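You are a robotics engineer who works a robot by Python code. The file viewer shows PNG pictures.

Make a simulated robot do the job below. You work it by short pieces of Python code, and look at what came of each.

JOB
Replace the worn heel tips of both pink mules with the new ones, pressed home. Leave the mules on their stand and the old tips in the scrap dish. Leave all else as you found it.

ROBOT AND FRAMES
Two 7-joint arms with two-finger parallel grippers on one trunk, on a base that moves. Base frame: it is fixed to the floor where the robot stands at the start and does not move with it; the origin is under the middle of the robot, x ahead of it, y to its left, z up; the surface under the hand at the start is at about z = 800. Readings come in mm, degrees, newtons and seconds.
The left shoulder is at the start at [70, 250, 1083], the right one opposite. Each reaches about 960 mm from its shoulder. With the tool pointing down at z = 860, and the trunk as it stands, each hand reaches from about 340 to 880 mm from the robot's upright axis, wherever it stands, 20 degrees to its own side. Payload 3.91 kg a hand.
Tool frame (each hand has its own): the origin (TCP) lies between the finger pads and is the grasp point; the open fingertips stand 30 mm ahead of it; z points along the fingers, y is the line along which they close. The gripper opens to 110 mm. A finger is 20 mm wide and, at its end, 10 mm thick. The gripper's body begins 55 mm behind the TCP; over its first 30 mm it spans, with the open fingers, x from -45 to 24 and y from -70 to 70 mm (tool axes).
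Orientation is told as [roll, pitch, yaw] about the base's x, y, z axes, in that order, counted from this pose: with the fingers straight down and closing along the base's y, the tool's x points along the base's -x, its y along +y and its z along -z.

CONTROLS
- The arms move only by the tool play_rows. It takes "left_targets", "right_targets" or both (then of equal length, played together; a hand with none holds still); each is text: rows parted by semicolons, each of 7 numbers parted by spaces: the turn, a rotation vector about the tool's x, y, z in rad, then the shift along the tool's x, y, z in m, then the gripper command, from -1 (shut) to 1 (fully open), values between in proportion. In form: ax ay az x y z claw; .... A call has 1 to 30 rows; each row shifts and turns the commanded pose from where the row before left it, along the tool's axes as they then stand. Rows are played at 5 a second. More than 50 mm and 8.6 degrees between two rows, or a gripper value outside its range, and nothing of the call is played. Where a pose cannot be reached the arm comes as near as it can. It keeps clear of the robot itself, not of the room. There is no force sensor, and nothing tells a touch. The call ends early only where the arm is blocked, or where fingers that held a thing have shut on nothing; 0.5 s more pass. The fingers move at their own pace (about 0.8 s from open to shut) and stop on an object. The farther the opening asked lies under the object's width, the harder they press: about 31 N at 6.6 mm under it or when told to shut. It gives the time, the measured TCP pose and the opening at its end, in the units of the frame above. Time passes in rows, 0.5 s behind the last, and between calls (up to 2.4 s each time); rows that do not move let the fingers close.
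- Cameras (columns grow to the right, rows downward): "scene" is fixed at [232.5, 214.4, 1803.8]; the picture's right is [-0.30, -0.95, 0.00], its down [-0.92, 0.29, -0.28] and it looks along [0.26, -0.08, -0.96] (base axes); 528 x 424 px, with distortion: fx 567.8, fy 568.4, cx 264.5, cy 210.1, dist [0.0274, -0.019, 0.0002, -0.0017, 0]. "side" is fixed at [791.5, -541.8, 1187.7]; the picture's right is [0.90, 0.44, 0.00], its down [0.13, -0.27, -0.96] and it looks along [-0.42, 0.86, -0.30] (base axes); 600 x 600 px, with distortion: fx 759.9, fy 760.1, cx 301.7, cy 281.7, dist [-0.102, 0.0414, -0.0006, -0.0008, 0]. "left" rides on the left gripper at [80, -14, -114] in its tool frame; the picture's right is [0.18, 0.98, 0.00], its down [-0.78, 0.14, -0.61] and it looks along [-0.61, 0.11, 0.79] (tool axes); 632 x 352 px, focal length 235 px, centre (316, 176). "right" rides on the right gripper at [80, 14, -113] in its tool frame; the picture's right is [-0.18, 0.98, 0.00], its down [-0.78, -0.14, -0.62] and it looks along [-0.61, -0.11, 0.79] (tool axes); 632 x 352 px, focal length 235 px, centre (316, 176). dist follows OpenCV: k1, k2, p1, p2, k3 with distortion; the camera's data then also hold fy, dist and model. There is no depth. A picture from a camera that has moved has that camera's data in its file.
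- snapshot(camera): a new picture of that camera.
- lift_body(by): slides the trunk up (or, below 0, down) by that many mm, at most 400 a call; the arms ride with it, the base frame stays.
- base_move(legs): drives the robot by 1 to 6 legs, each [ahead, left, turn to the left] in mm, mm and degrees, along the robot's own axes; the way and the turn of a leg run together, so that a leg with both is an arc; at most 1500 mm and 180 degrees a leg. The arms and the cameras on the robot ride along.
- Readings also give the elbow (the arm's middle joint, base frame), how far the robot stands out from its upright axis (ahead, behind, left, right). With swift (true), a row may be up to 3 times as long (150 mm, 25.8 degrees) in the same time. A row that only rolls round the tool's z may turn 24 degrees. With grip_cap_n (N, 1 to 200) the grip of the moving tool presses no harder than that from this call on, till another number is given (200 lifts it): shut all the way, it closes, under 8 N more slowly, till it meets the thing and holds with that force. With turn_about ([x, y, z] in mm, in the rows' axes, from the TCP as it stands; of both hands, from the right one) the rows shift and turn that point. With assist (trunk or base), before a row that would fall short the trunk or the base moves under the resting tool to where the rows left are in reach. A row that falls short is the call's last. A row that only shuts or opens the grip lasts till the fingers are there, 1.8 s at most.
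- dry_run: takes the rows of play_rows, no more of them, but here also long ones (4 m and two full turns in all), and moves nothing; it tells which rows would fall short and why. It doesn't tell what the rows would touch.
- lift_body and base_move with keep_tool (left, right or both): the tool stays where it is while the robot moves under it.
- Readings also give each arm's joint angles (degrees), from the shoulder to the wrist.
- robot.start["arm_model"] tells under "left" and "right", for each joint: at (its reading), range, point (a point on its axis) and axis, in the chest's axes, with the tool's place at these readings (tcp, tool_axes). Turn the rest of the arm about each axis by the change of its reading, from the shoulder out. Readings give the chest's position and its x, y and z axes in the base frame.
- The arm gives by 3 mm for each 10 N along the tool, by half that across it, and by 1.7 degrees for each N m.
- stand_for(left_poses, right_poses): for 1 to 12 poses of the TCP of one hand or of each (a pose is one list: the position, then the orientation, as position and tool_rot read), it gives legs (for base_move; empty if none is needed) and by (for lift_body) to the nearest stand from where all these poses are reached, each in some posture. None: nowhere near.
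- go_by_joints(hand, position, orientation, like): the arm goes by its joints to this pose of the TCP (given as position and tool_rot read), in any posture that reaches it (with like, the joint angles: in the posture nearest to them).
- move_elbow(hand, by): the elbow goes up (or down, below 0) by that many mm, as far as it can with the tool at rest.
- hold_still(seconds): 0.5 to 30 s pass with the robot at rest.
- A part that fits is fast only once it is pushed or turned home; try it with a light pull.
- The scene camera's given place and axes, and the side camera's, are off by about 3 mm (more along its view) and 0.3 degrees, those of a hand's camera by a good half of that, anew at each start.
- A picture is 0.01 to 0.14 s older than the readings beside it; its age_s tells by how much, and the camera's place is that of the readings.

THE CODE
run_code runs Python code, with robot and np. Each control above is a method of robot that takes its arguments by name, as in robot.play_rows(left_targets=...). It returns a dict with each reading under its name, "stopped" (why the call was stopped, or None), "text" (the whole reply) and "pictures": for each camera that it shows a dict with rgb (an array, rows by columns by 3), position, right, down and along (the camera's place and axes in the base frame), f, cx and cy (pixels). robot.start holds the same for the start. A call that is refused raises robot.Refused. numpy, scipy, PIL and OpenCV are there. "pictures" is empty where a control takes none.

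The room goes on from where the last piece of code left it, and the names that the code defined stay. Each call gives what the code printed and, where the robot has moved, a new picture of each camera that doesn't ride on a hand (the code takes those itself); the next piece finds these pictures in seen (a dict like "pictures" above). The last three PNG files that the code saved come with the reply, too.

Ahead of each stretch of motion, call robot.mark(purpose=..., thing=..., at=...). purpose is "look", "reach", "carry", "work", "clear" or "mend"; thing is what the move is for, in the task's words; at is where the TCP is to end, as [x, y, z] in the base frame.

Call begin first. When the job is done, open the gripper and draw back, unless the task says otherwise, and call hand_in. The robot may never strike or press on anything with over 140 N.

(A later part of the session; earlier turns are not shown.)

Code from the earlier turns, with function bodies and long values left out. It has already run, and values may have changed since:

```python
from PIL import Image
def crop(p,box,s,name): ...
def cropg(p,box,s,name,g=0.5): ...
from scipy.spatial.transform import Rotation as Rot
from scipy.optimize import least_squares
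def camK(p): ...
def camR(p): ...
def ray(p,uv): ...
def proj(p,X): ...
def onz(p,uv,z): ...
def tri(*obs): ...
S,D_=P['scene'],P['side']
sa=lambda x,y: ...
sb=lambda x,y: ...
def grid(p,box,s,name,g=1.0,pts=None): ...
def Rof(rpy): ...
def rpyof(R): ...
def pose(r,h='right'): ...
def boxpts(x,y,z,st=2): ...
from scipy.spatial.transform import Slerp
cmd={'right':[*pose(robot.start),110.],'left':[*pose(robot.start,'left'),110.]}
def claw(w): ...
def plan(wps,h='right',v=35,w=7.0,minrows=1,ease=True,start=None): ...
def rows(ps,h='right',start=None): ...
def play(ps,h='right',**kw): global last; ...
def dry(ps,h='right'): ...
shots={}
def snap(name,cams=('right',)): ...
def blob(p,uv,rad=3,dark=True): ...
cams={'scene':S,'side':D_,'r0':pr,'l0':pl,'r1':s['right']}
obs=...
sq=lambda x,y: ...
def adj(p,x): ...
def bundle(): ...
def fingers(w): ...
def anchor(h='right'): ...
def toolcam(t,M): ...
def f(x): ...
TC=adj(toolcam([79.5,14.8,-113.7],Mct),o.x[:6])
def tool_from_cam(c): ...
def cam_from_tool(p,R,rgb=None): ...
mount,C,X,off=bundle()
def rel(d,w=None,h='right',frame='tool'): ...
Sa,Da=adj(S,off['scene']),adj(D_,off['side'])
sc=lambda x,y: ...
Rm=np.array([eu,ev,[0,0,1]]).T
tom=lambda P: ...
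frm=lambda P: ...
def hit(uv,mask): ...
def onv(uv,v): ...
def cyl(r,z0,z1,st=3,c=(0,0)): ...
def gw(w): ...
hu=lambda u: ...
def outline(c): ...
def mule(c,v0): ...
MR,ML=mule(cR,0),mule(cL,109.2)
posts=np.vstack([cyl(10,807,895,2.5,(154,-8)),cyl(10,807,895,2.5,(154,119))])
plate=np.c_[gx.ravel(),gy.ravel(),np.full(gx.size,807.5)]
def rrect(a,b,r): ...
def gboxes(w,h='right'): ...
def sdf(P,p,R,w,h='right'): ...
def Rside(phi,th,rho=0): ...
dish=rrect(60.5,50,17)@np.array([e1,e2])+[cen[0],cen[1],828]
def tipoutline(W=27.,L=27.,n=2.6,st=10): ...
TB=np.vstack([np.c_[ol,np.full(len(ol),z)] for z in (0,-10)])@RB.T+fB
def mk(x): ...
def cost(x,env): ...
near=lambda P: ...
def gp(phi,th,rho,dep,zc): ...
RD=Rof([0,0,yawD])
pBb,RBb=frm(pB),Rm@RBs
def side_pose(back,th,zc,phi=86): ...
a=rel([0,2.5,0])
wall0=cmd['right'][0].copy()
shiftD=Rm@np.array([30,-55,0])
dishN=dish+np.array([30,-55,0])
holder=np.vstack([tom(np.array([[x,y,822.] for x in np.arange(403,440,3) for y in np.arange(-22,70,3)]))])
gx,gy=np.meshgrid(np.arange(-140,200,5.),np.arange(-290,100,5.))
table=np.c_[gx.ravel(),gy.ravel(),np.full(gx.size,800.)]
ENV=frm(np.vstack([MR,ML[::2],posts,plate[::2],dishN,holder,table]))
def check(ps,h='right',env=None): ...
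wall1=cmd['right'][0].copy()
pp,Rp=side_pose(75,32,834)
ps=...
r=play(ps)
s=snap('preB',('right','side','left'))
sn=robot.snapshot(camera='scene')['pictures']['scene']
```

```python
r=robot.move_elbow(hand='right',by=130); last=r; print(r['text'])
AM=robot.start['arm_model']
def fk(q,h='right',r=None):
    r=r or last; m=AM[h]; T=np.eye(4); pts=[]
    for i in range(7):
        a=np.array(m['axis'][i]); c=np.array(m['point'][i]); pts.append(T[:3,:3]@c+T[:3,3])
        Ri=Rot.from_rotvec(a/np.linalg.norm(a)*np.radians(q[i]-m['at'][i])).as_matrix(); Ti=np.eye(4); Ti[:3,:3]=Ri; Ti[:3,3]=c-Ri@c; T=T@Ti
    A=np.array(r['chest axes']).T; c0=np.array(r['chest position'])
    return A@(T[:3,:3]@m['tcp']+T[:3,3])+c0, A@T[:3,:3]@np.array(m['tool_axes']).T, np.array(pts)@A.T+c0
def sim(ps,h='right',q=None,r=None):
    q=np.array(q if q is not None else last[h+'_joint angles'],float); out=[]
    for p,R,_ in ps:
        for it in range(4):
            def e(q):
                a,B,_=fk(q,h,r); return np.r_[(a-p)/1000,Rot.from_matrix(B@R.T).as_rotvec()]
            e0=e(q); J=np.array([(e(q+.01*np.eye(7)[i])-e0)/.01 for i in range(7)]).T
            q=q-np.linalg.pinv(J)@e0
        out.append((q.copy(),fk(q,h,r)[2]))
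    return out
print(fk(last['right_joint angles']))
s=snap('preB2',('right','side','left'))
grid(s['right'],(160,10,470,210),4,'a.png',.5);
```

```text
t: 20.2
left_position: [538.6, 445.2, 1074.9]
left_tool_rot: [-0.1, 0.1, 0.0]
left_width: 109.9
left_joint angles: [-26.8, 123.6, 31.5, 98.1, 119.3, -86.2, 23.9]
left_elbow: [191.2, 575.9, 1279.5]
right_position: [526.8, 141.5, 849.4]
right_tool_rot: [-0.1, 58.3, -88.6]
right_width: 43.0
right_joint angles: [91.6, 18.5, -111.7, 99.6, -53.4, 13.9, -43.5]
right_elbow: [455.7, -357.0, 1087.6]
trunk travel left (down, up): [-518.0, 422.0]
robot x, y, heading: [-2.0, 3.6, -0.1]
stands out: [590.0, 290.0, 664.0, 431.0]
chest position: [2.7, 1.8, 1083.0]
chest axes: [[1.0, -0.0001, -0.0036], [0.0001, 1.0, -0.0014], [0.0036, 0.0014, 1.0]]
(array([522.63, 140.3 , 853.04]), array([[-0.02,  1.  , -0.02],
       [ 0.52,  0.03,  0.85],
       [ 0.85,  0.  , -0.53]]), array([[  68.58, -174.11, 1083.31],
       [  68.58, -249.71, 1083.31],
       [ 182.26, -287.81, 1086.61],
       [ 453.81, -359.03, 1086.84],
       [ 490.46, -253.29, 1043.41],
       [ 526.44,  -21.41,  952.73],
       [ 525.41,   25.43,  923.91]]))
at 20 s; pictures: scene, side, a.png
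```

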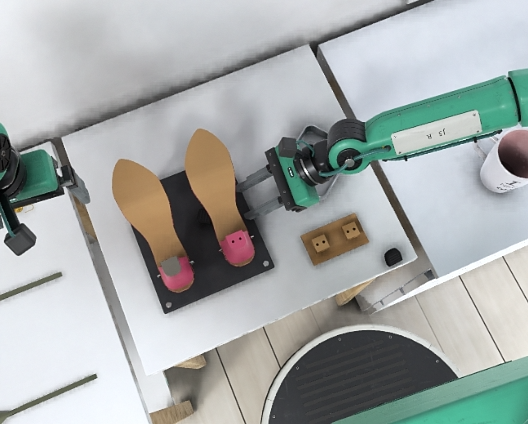

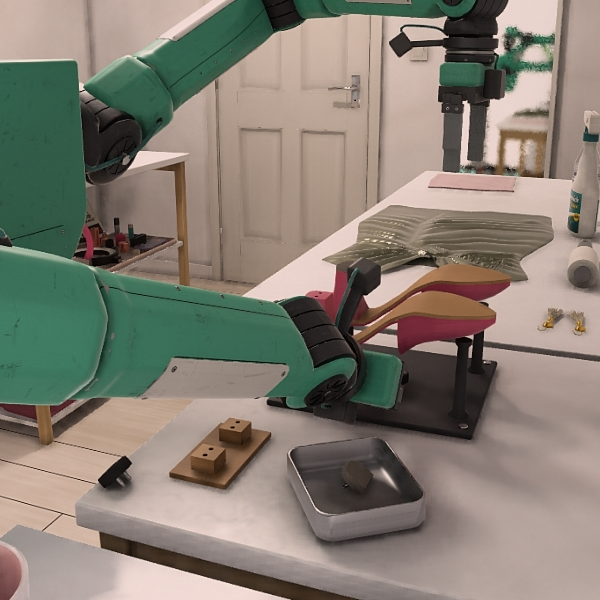

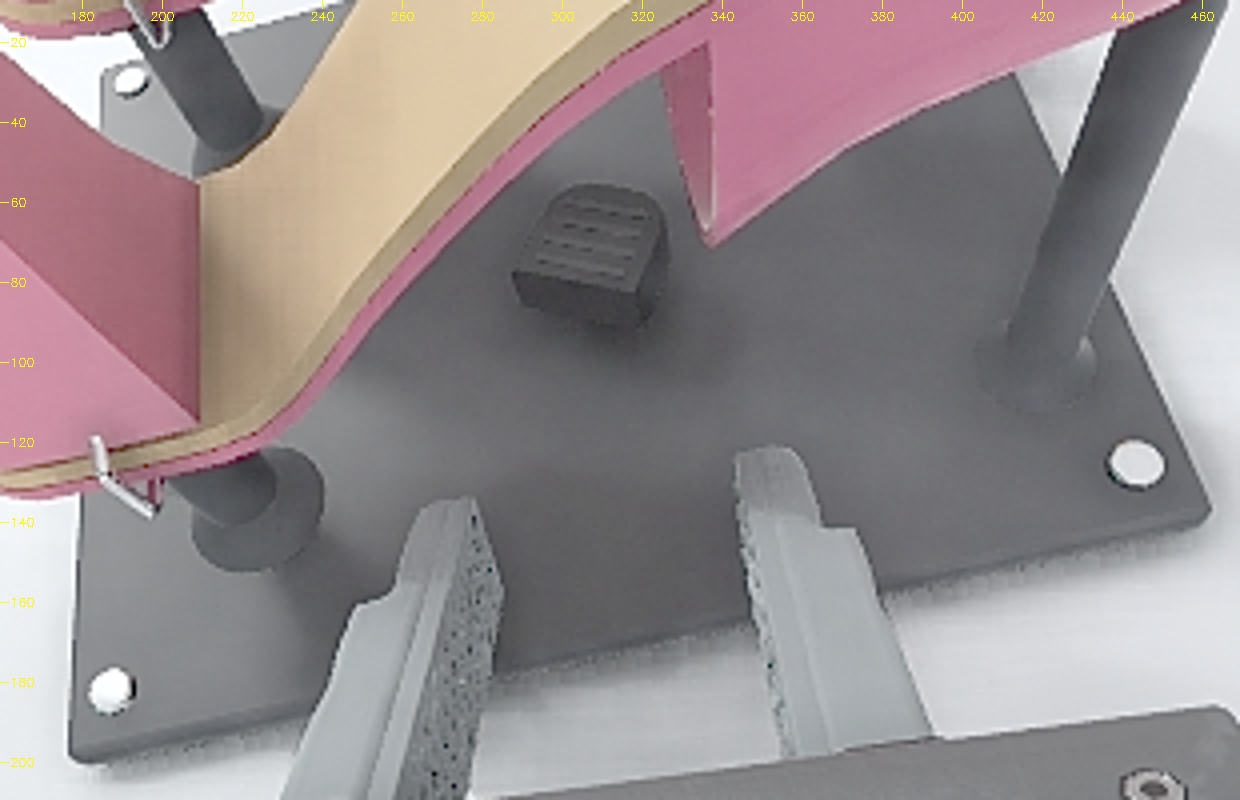

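```python
q=s['right']; cams['r3']=q; cams['r4']=shots['wall']['right']
qa=adj(q,mount)
for n,rad in [('s1',8),('s2',6),('s4',10)]: obs[n]['r3']=blob(q,proj(qa,X[n])[0],rad,False)
for n,rad in [('h1',8),('h2',8),('h3',6),('h4',6)]: obs[n]['r4']=blob(cams['r4'],proj(adj(cams['r4'],mount),X[n])[0],rad)
z4=lambda x,y:(160+(x+.5)/4-.5,10+(y+.5)/4-.5)
obs['B1']={'side':(379.4,370.6),'l0':(151.3,7),'r3':z4(510,270)}
obs['B2']={'side':(396.3,378.2),'l0':(147.5,27.7),'r3':z4(637,291)}
m0=np.r_[camR(TC)@(TC['position']-np.array([79.9,14.3,-113.4])),0,-.05,-.02]; print(m0)
def bundle(verbose=True):
    names=list(obs); cn=list(cams)
    X0=[tri(*[(cams[c],uv) for c,uv in obs[n].items()])[0] for n in names]
    def un(x):
        m=x[:6]; C={c:adj(cams[c],x[6+6*i:12+6*i]+(m if c[0]=='r' else 0)) for i,c in enumerate(cn)}
        return m,C,dict(zip(names,x[6+6*len(cn):].reshape(-1,3)))
    def f(x):
        m,C,X=un(x); res=list((m-m0)/np.array([.5,.5,.7,.15,.15,.15]))
        for i,c in enumerate(cn):
            sg={'s':[2.5,2.5,4,.25,.25,.25],'l':[1.5,1.5,2,.2,.2,.2],'r':[.6,.6,.6,.1,.1,.1]}[c[0]]
            res+=list(x[6+6*i:12+6*i]/sg)
            nn=[n for n in names if c in obs[n]]
            if nn: res+=list(((proj(C[c],[X[n] for n in nn])-np.array([obs[n][c] for n in nn]))/.25).ravel())
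        for g in (['s1','s2','s3','s4'],['h1','h2','h3','h4'],['Rfr','Rfl','Lfr','Lfl'],['B1','B2'],['HR1','HR2','HL1','HL2']):
            z=np.array([X[n][2] for n in g if n in X])
            if len(z): res+=list((z-z.mean())/.15)
        return np.array(res)
    o=least_squares(f,np.r_[np.zeros(6+6*len(cn)),np.ravel(X0)],loss='soft_l1',f_scale=2)
    m,C,X=un(o.x); print('cost',o.cost,'mount',m)
    if verbose:
        for i,c in enumerate(cn): print(c,o.x[6+6*i:12+6*i])
        for n in names: print(n,X[n],{c:np.round(proj(C[c],X[n])[0]-uv,1).tolist() for c,uv in obs[n].items()})
    return m,C,X,{c:o.x[6+6*i:12+6*i] for i,c in enumerate(cn)}
Xold=X
mount,C,X,off=bundle()
p,R=tool_from_cam(C['r3']); print('tool',p,rpyof(R))
print('B',tom(X['B1']),tom(X['B2']),'heel shift',X['Rfr']-Xold['Rfr'])
grid(C['r3'],(160,10,470,210),4,'a.png',.5,frm(np.vstack([MR[MR[:,1]<-20][::2],TB])));
```

```text
[ 1.85  0.13  0.91  0.   -0.05 -0.02]
cost 28.333961889648897 mount [ 1.67 -0.57  0.82  0.13 -0.11 -0.02]
scene [-3.49 -1.39 -3.83 -0.1   0.06  0.07]
side [ 0.62 -0.62  2.18 -0.19  0.06  0.15]
r0 [-0.35 -0.51 -0.05 -0.1   0.06  0.08]
l0 [-0.42  0.59 -1.14  0.02  0.06  0.09]
r1 [-0.29  0.01 -0.22 -0.    0.07 -0.02]
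r2 [ 0.01  0.1   0.17  0.04 -0.07 -0.14]
r3 [ 0.21 -0.25 -0.03  0.16 -0.07  0.08]
r4 [ 0.15 -0.22  0.06 -0.02 -0.01 -0.01]
Rfr [458.08 186.82 933.38] {'scene': [-0.4, -0.1], 'side': [0.1, 0.0], 'r1': [-0.2, 0.1], 'r2': [-0.0, -0.3]}
Rfl [455.34 213.66 933.26] {'scene': [0.3, 0.1], 'side': [0.1, -0.2], 'r1': [0.3, -0.1], 'r2': [-0.1, 0.1]}
Lfr [447.19 296.03 933.4 ] {'scene': [-0.3, -0.2], 'side': [0.1, 0.1], 'r1': [-0.1, -0.2]}
Lfl [444.56 322.97 933.29] {'scene': [-0.1, 0.1], 'side': [-0.1, -0.1], 'r1': [-0.0, 0.1]}
s1 [415.64 158.57 809.  ] {'scene': [0.3, -0.3], 'side': [0.3, 0.2], 'r1': [0.1, -0.1], 'r2': [-0.1, -0.1], 'r3': [-0.2, -0.2]}
s2 [396.93 342.57 809.05] {'scene': [0.2, 0.1], 'r1': [0.2, 0.1], 'r2': [0.2, 0.2], 'r3': [-0.1, 0.7]}
s3 [606.59 361.21 809.01] {'side': [-0.0, 0.0], 'l0': [0.0, 0.0]}
s4 [624.64 179.16 808.98] {'side': [-0.1, -0.0], 'r0': [-0.1, -0.1], 'r3': [0.1, -0.1]}
h1 [418.06  62.11 820.55] {'scene': [0.0, 0.0], 'side': [-0.1, 0.1], 'r1': [-0.1, 0.1], 'r2': [0.1, 0.0], 'r4': [0.0, -0.0]}
h2 [419.3   49.79 820.47] {'scene': [0.1, 0.1], 'side': [-0.0, -0.2], 'r1': [0.0, -0.0], 'r2': [0.1, 0.1], 'r4': [-0.0, 0.0]}
h3 [423.88   2.52 820.53] {'scene': [-0.1, 0.0], 'side': [0.0, 0.0], 'r1': [-0.0, 0.0], 'r2': [-0.1, -0.0], 'r4': [0.0, -0.0]}
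h4 [425.15  -9.79 820.54] {'scene': [-0.1, 0.1], 'side': [0.0, 0.1], 'r1': [-0.1, 0.0], 'r2': [-0.0, 0.1], 'r4': [-0.0, -0.0]}
B1 [509.35 230.61 829.54] {'side': [-0.2, 0.2], 'l0': [0.0, -0.3], 'r3': [0.3, -0.2]}
B2 [534.22 220.1  829.47] {'side': [-0.0, -0.1], 'l0': [-0.0, 0.3], 'r3': [-0.1, 0.1]}
tool [527.58 141.51 850.37] [  0.01  57.89 -88.41]
B [ 56.59  27.17 829.54] [ 80.34  14.35 829.47] heel shift [ 1.17  1.96 -1.09]
at 20 s; pictures: a.png
```

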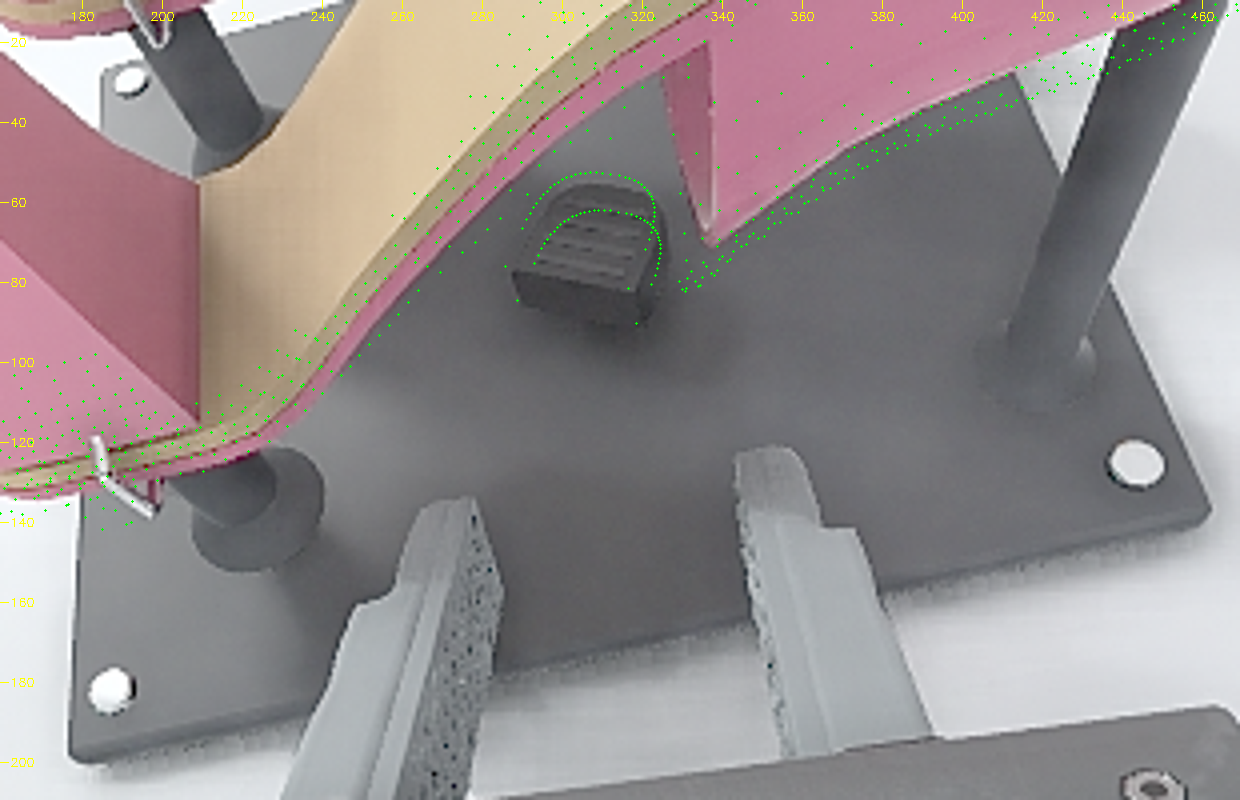

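```python
dm=np.array([1.35,1.85,-1.0]); MR=MR+dm; ML=ML+dm+[0,.7,0]; posts=posts+dm; dishN=dishN+[2,1.5,-.5]
Sa,Da=C['scene'],C['side']
ENV=frm(np.vstack([MR,ML[::2],posts,plate[::2],dishN,holder,table]))
cB=np.array([74.7,32.2,824.5])
for phi in (76,78,80,82,84):
    print(phi,[(th,zc,sdf(ENV,*side_pose(0,th,zc,phi),40)) for th,zc in ((16,826),(18,824.5))])
PH=81
wp=[(*side_pose(45,27,829,84),42),(*side_pose(18,18.5,827.5,PH),41),(*side_pose(0,17,825,PH),40)]
p,R=tool_from_cam(C['r3']); cmd['right']=[p,R,44]
ps=plan(wp,v=10,w=3); check(ps)
for q_,pts in sim(ps): print(q_,pts[3])
dry(ps)
```

```text
76 [(16, 826, (np.float64(0.7), 0)), (18, 824.5, (np.float64(-0.2), 0))]
78 [(16, 826, (np.float64(2.6), 0)), (18, 824.5, (np.float64(1.6), 0))]
80 [(16, 826, (np.float64(4.4), 0)), (18, 824.5, (np.float64(3.3), 0))]
82 [(16, 826, (np.float64(6.5), 1)), (18, 824.5, (np.float64(5.4), 0))]
84 [(16, 826, (np.float64(6.4), 1)), (18, 824.5, (np.float64(7.5), 7))]
clear [(12.5, 1), (12.2, 1), (13.0, 1), (12.3, 7), (11.0, 8), (9.8, 8), (9.0, 8), (8.4, 8), (6.6, 9), (4.8, 0)]
[  90.39   17.81 -110.92   98.08  -53.22   14.28  -44.1 ] [ 455.12 -354.26 1078.94]
[  89.17   17.05 -110.48   97.52  -53.36   12.54  -44.28] [ 456.3  -349.13 1070.86]
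[  87.93   16.34 -109.99   96.98  -53.52   10.87  -44.51] [ 457.17 -344.24 1062.56]
[  86.38   15.79 -109.23   96.48  -53.73    9.15  -45.  ] [ 457.39 -340.42 1052.25]
[  84.04   15.59 -107.8    96.12  -54.13    7.26  -46.05] [ 456.21 -338.91 1036.89]
[  81.49   15.39 -106.12   95.69  -54.63    5.6   -47.24] [ 454.2  -337.34 1020.19]
[  78.64   15.08 -104.07   95.06  -55.26    4.29  -48.6 ] [ 451.22 -335.04 1001.63]
[  77.3    14.12 -103.     93.91  -55.55    4.39  -49.23] [ 450.65 -328.44  992.78]
[  76.32   13.4  -102.17   93.    -55.76    4.58  -49.72] [ 450.07 -323.39  986.32]
[  75.89   13.07 -101.79   92.58  -55.85    4.68  -49.95] [ 449.76 -321.15  983.47]
every row is in reach
at 20 s; pictures: scene, side
```

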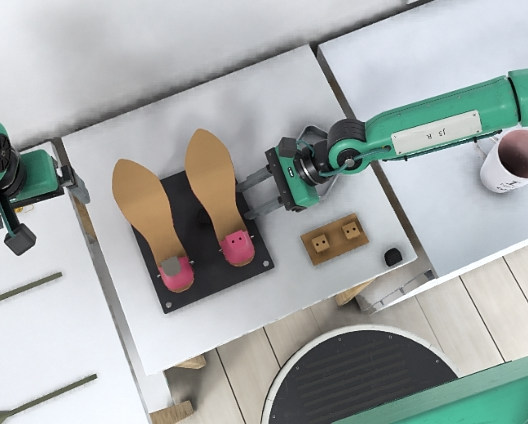

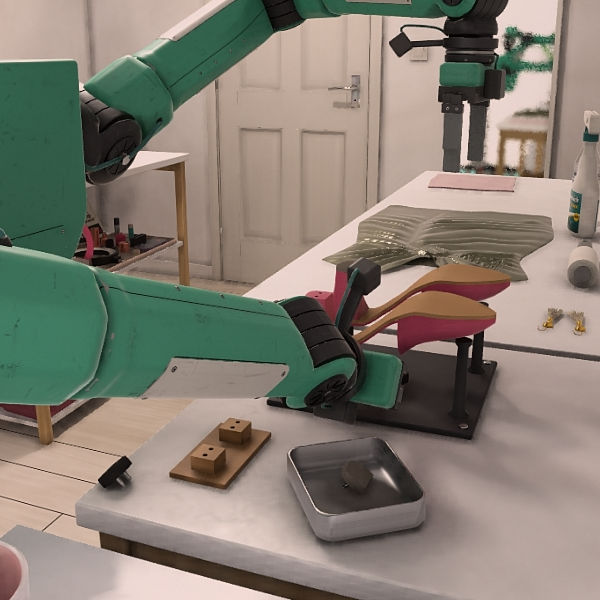

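```python
robot.mark(purpose='reach',thing='new heel tip standing between the mules',at=ps[-1][0].round(0).tolist())
r=play(ps[:6]); print(r['right_elbow'],r['right_joint angles'])
def pnp(q,pts,uvs,base=None,sg=.25,prior=(.7,.7,.7,.12,.12,.12),verbose=True):
    b=adj(q,mount if base is None else base)
    o=least_squares(lambda x:np.r_[x/prior,((proj(adj(b,x),pts)-uvs)/sg).ravel()],np.zeros(6),loss='soft_l1',f_scale=2)
    c=adj(b,o.x)
    if verbose: print('pnp',o.x,'res',np.round(proj(c,pts)-uvs,1).tolist())
    return c
s=snap('preB3',('right','side','left')); q=s['right']; qa=adj(q,mount)
nn=['s1','s4']; c=pnp(q,[X[n] for n in nn],np.array([blob(q,proj(qa,X[n])[0],12,False) for n in nn]))
p,R=tool_from_cam(c); print(p,rpyof(R))
grid(c,(0,0,632,352),2,'a.png',.5,[X[n] for n in ('B1','B2','s1','s4','s2','s3')]); grid(c,(240,60,400,200),7,'b.png',.5,[X['B1'],X['B2']]);
```

```text
t 21.8 cmd [524.62 186.99 838.66] [  0.13  68.89 -92.51] | got [523.6, 187.4, 838.3] [-1.1, 69.1, -93.7] w 43.0 stopped None
[456.8, -336.5, 1026.1] [82.2, 15.4, -106.9, 96.7, -55.1, 4.4, -45.9]
pnp [-0.02  4.87  0.17  0.15  0.05  2.7 ] res [[0.1, 0.3], [-0.1, -0.1]]
[523.59 182.57 836.83] [  2.76  69.02 -87.8 ]
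at 22 s; pictures: scene, side, a.png, b.png
```

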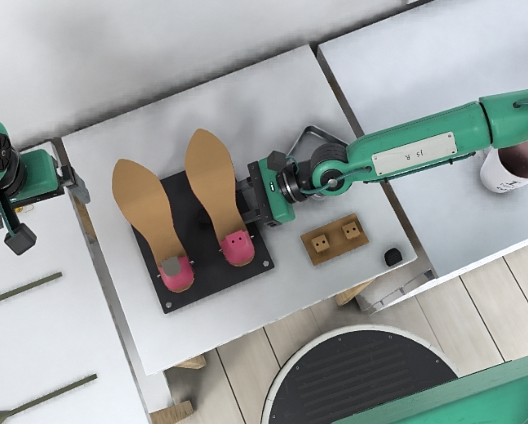

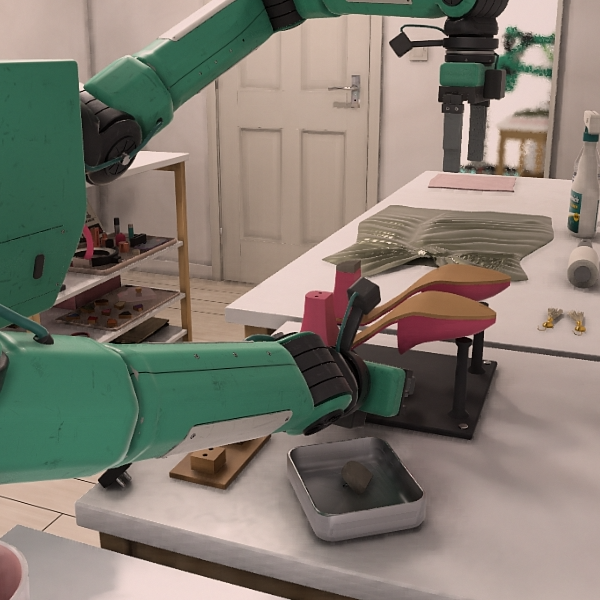

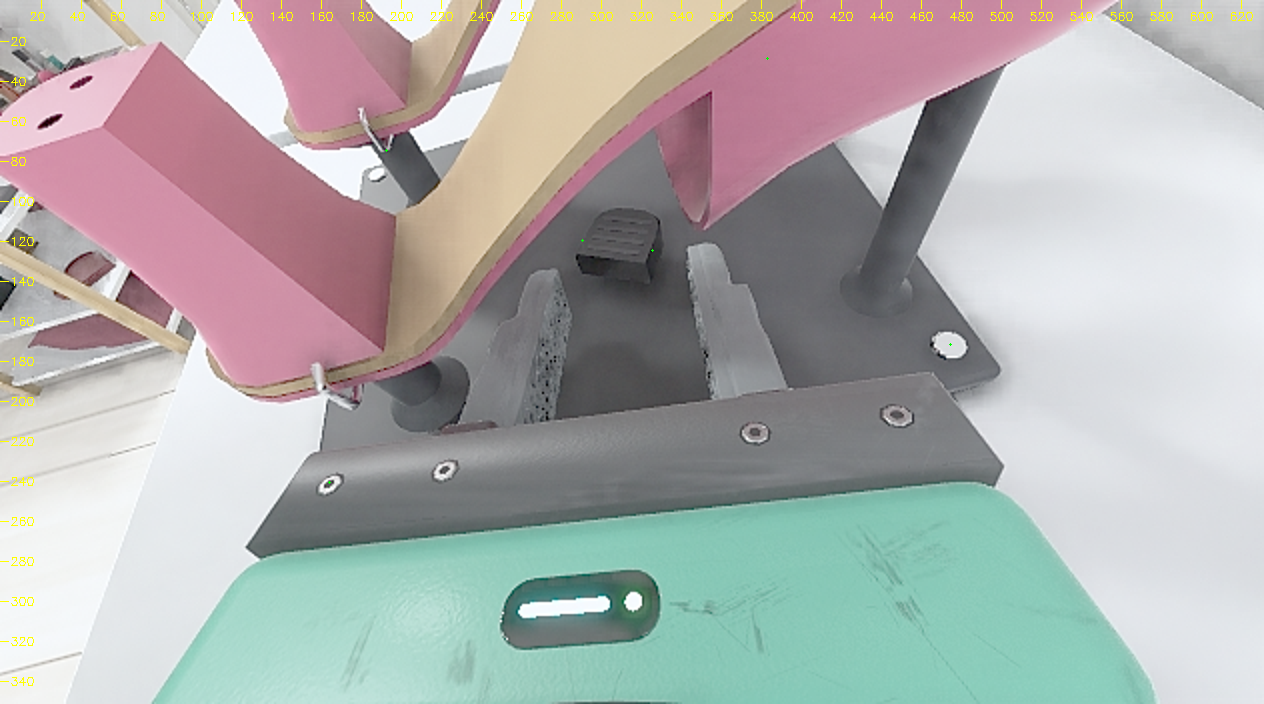

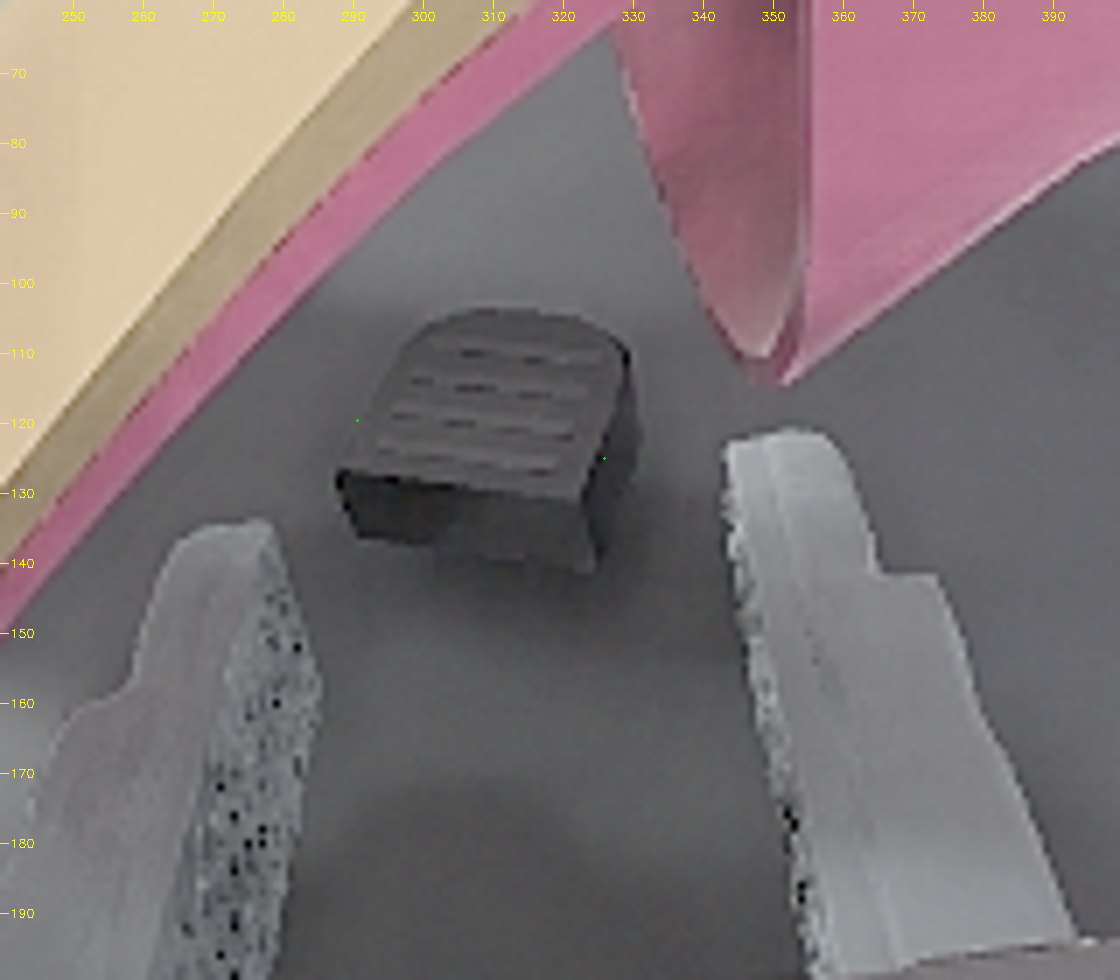

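```python
uv=[blob(q,(188,86),6,False),blob(q,(474,172),11,False),(287.1,126.6),(322.4,130.4)]
c=pnp(q,[X[n] for n in ('s2','s4','B1','B2')],np.array(uv))
p,R=tool_from_cam(c); print(p,cmd['right'][0],np.degrees(Rot.from_matrix(R@cmd['right'][1].T).as_rotvec()))
cams['r5']=q
for n,a in zip(('s2','s4','B1','B2'),uv): obs[n]['r5']=a
z7=lambda x,y:(240+(x+.5)/7-.5,60+(y+.5)/7-.5)
eb=(X['B2']-X['B1']); eb[2]=0; eb/=np.linalg.norm(eb); nb=np.array([-eb[1],eb[0],0]); mid=(X['B1']+X['B2'])/2
OB=np.array([onz(c,z7(*a),829.5) for a in [(334,469),(370,405),(400,350),(420,329),(450,315),(490,308),(540,311),(590,326),(618,342),(629,358),(620,390),(600,445),(580,496)]])
print((OB-mid)@np.array([nb,eb]).T)
pf,Rf,_=ps[-1]; print((OB-[0,0,5]-pf)@Rf)
```

```text
pnp [-0.   -0.01  1.92  0.3  -0.19  0.21] res [[0.2, 0.5], [-0.0, -0.1], [-0.4, -0.3], [0.2, 0.1]]
[525.1  187.29 837.49] [524.62 186.99 838.66] [-0.29  0.17  0.06]
[[ -0.14 -13.03]
 [  8.82 -12.17]
 [ 16.83 -11.5 ]
 [ 20.08 -10.28]
 [ 22.47  -7.6 ]
 [ 23.97  -3.47]
 [ 24.14   2.15]
 [ 22.59   8.15]
 [ 20.68  11.72]
 [ 18.6   13.46]
 [ 14.15  13.68]
 [  6.7   13.59]
 [  0.02  13.36]]
[[ -4.01 -16.71  18.59]
 [ -1.62 -12.92  26.4 ]
 [  0.52  -9.64  33.41]
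 [  1.3   -7.41  35.96]
 [  1.7   -4.08  37.27]
 [  1.71   0.3   37.31]
 [  1.21   5.66  35.68]
 [  0.2   10.81  32.38]
 [ -0.67  13.55  29.52]
 [ -1.41  14.49  27.1 ]
 [ -2.66  13.23  23.02]
 [ -4.71  10.67  16.32]
 [ -6.53   8.24  10.36]]
at 22 s; pictures: none, as the robot has not moved
```

```python
cmd['right'][0]=(p+cmd['right'][0])/2
pf2,Rf2=side_pose(-1,17,825,81.5); pf2=pf2+Rf2@np.array([0,-1.1,0])
ps2=plan([(pf2,Rf2,40)],v=7,w=3); check(ps2)
r=play(ps2); print(r['right_elbow'],r['right_joint angles'])
s=snap('atB',('right','side','left')); q=s['right']; qa=adj(q,mount)
grid(qa,(240,80,400,220),7,'b.png',.5,[X['B1'],X['B2']]); grid(s['left'],(110,0,200,70),10,'a.png',.5);
```

```text
clear [(9.9, 8), (9.1, 8), (8.5, 8), (7.2, 9), (6.0, 0), (4.2, 0)]
t 23.2 cmd [524.55 213.74 833.77] [  0.    73.   -93.05] | got [525.1, 213.4, 833.3] [0.1, 73.0, -92.8] w 39.7 stopped None
[452.5, -322.9, 984.9] [76.1, 13.1, -101.9, 93.3, -56.8, 4.5, -49.1]
at 23 s; pictures: scene, side, b.png, a.png
```

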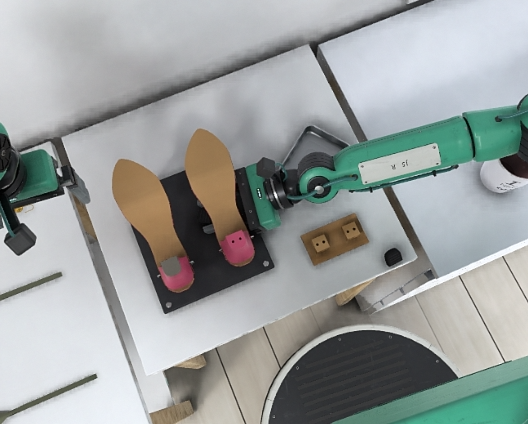

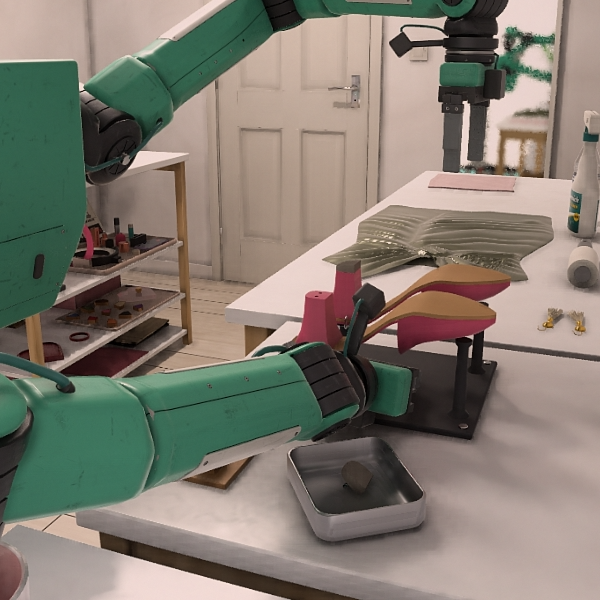

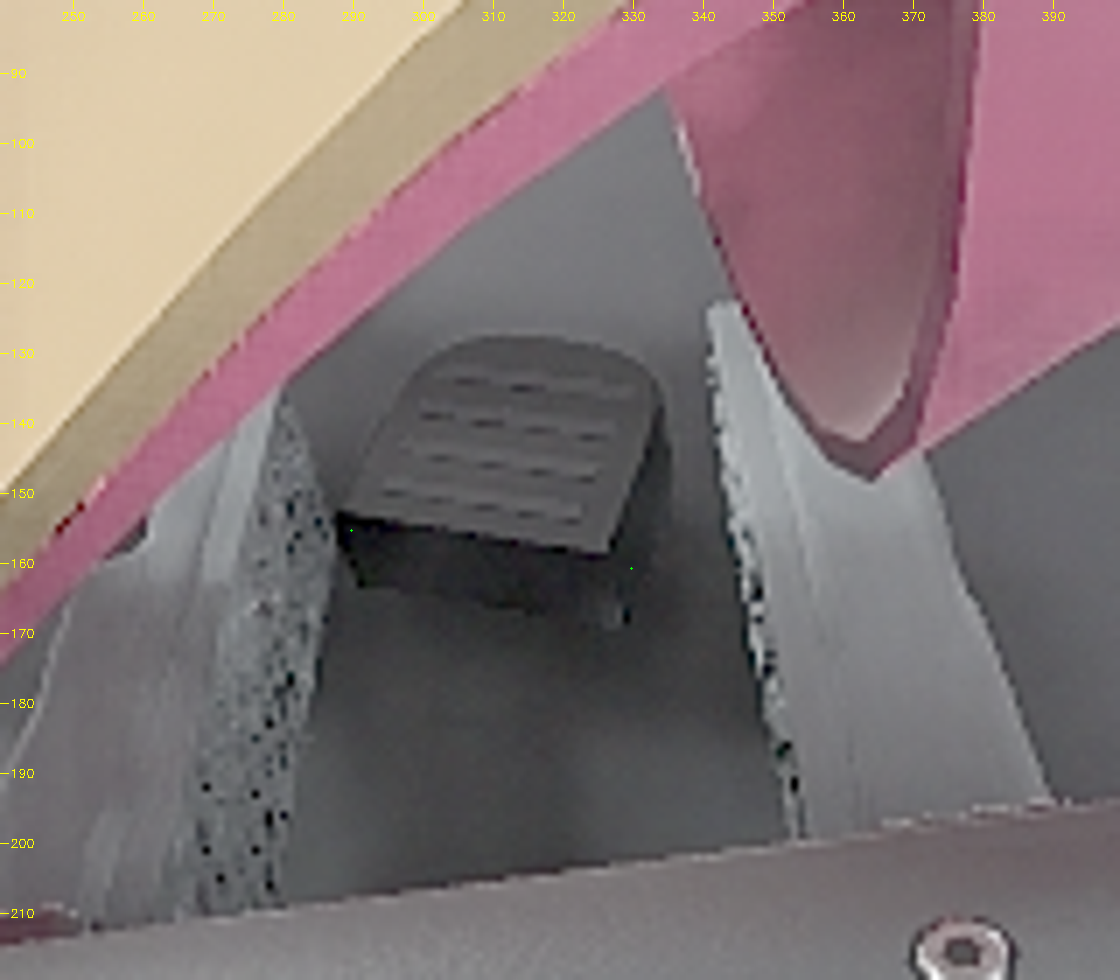

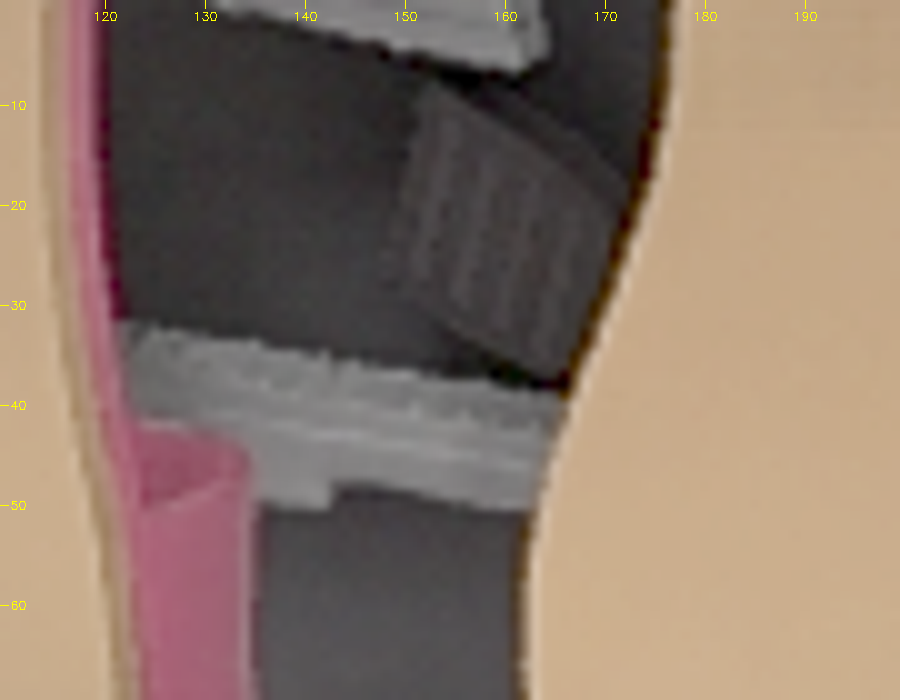

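```python
z7=lambda x,y:(240+(x+.5)/7-.5,80+(y+.5)/7-.5)
uv=[z7(332,510),z7(610,553)]
c=pnp(q,[X[n] for n in ('B1','B2')],np.array(uv)); p,R=tool_from_cam(c); print(p,tool_from_cam(qa)[0])
OB=np.array([onz(c,z7(*a),829.5) for a in [(332,510),(415,375),(510,335),(620,352),(655,378),(665,405),(645,465),(610,553)]])
print((OB-[0,0,5]-p)@R); print(sdf(ENV,p,R,40))
```

```text
pnp [ 1.58  1.25 -0.03  0.09 -0.08  0.05] res [[-0.1, 0.6], [0.2, -0.3]]
[525.17 213.37 832.94] [523.7  214.77 834.06]
[[ -3.02 -16.65  18.65]
 [  1.65  -8.56  33.67]
 [  2.64   1.04  36.86]
 [  1.21  11.54  32.3 ]
 [ -0.03  14.51  28.33]
 [ -1.11  15.09  24.85]
 [ -3.18  12.56  18.21]
 [ -6.01   8.57   9.11]]
(np.float64(4.4), 0)
at 23 s; pictures: none, as the robot has not moved
```

```python
a=rel([0,-.7,0.3]); r=play([a,[a[0],a[1],0]],grip_cap_n=7.5)
s=snap('gripB',('right','left')); q=s['right']
grid(q,(240,80,400,220),7,'b.png',.5); grid(s['left'],(110,0,200,70),10,'a.png',.5);
```

```text
t 24.3 cmd [523.86 214.06 833.68] [  0.    73.   -93.05] | got [524.2, 214.7, 832.9] [-0.1, 73.3, -93.2] w 31.7 stopped None
at 24 s; pictures: scene, side, b.png, a.png
```

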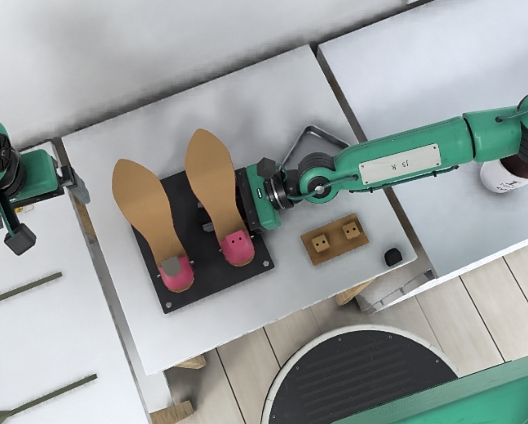

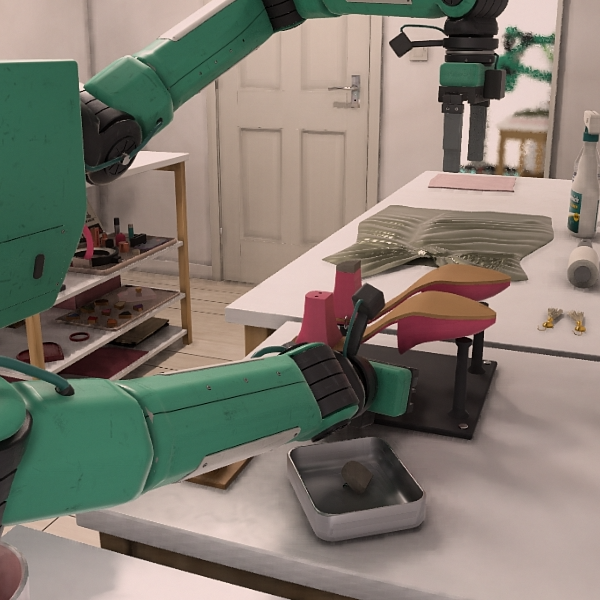

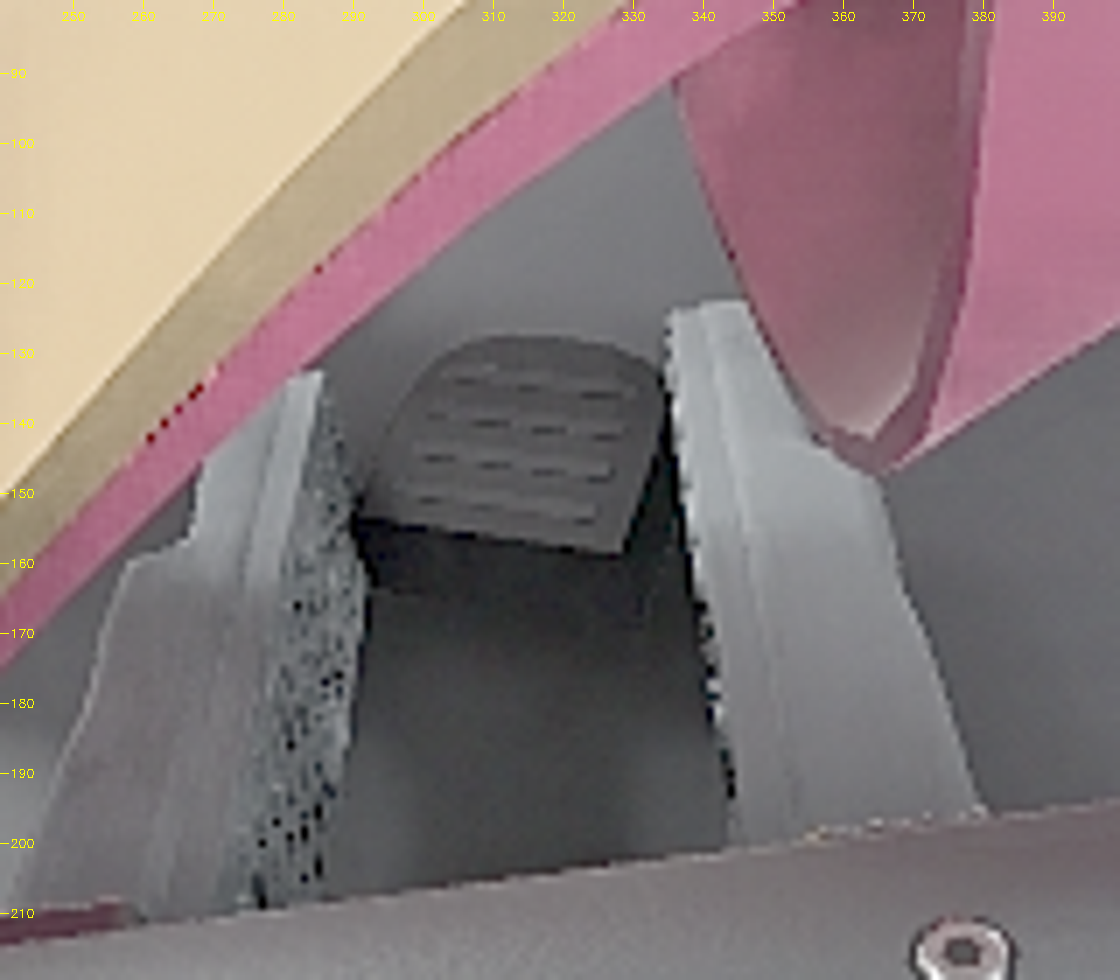

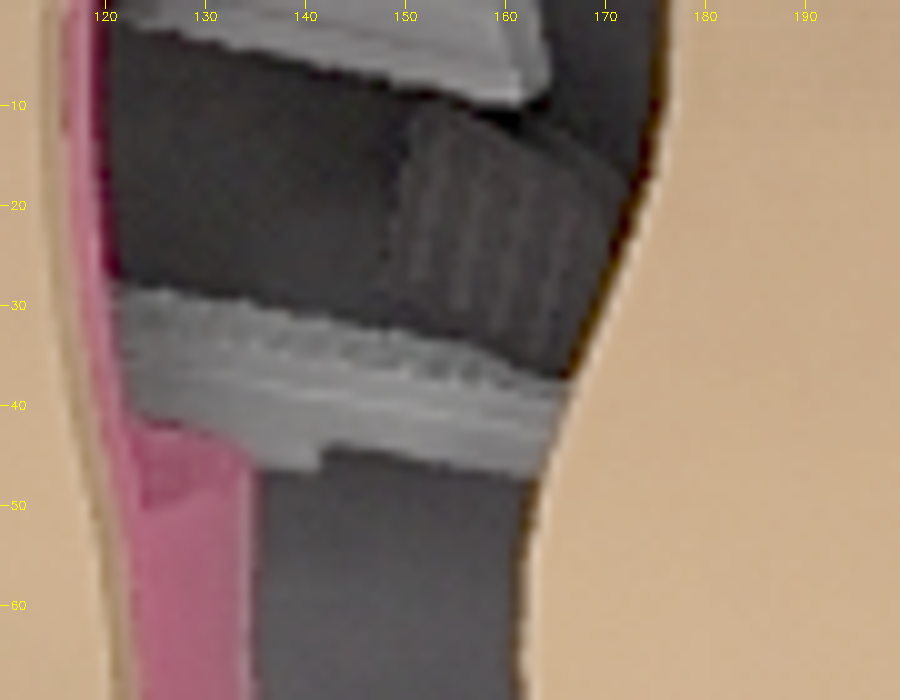

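```python
sn=robot.snapshot(camera='scene')['pictures']['scene']; sd=robot.snapshot(camera='side')['pictures']['side']
Image.fromarray(np.hstack([grid(cams['r5'],(0,10,100,100),7,None,.8),grid(sd,(298,280,343,325),14,None,.8)])).save('a.png')
Image.fromarray(np.hstack([grid(shots['wall2']['right'],(0,10,70,100),8,None,.6),grid(D_,(92,450,137,495),16,None,.6)])).save('b.png')
grid(sn,(215,220,260,265),16,'c.png');
```

```text
at 24 s; pictures: a.png, b.png, c.png
```

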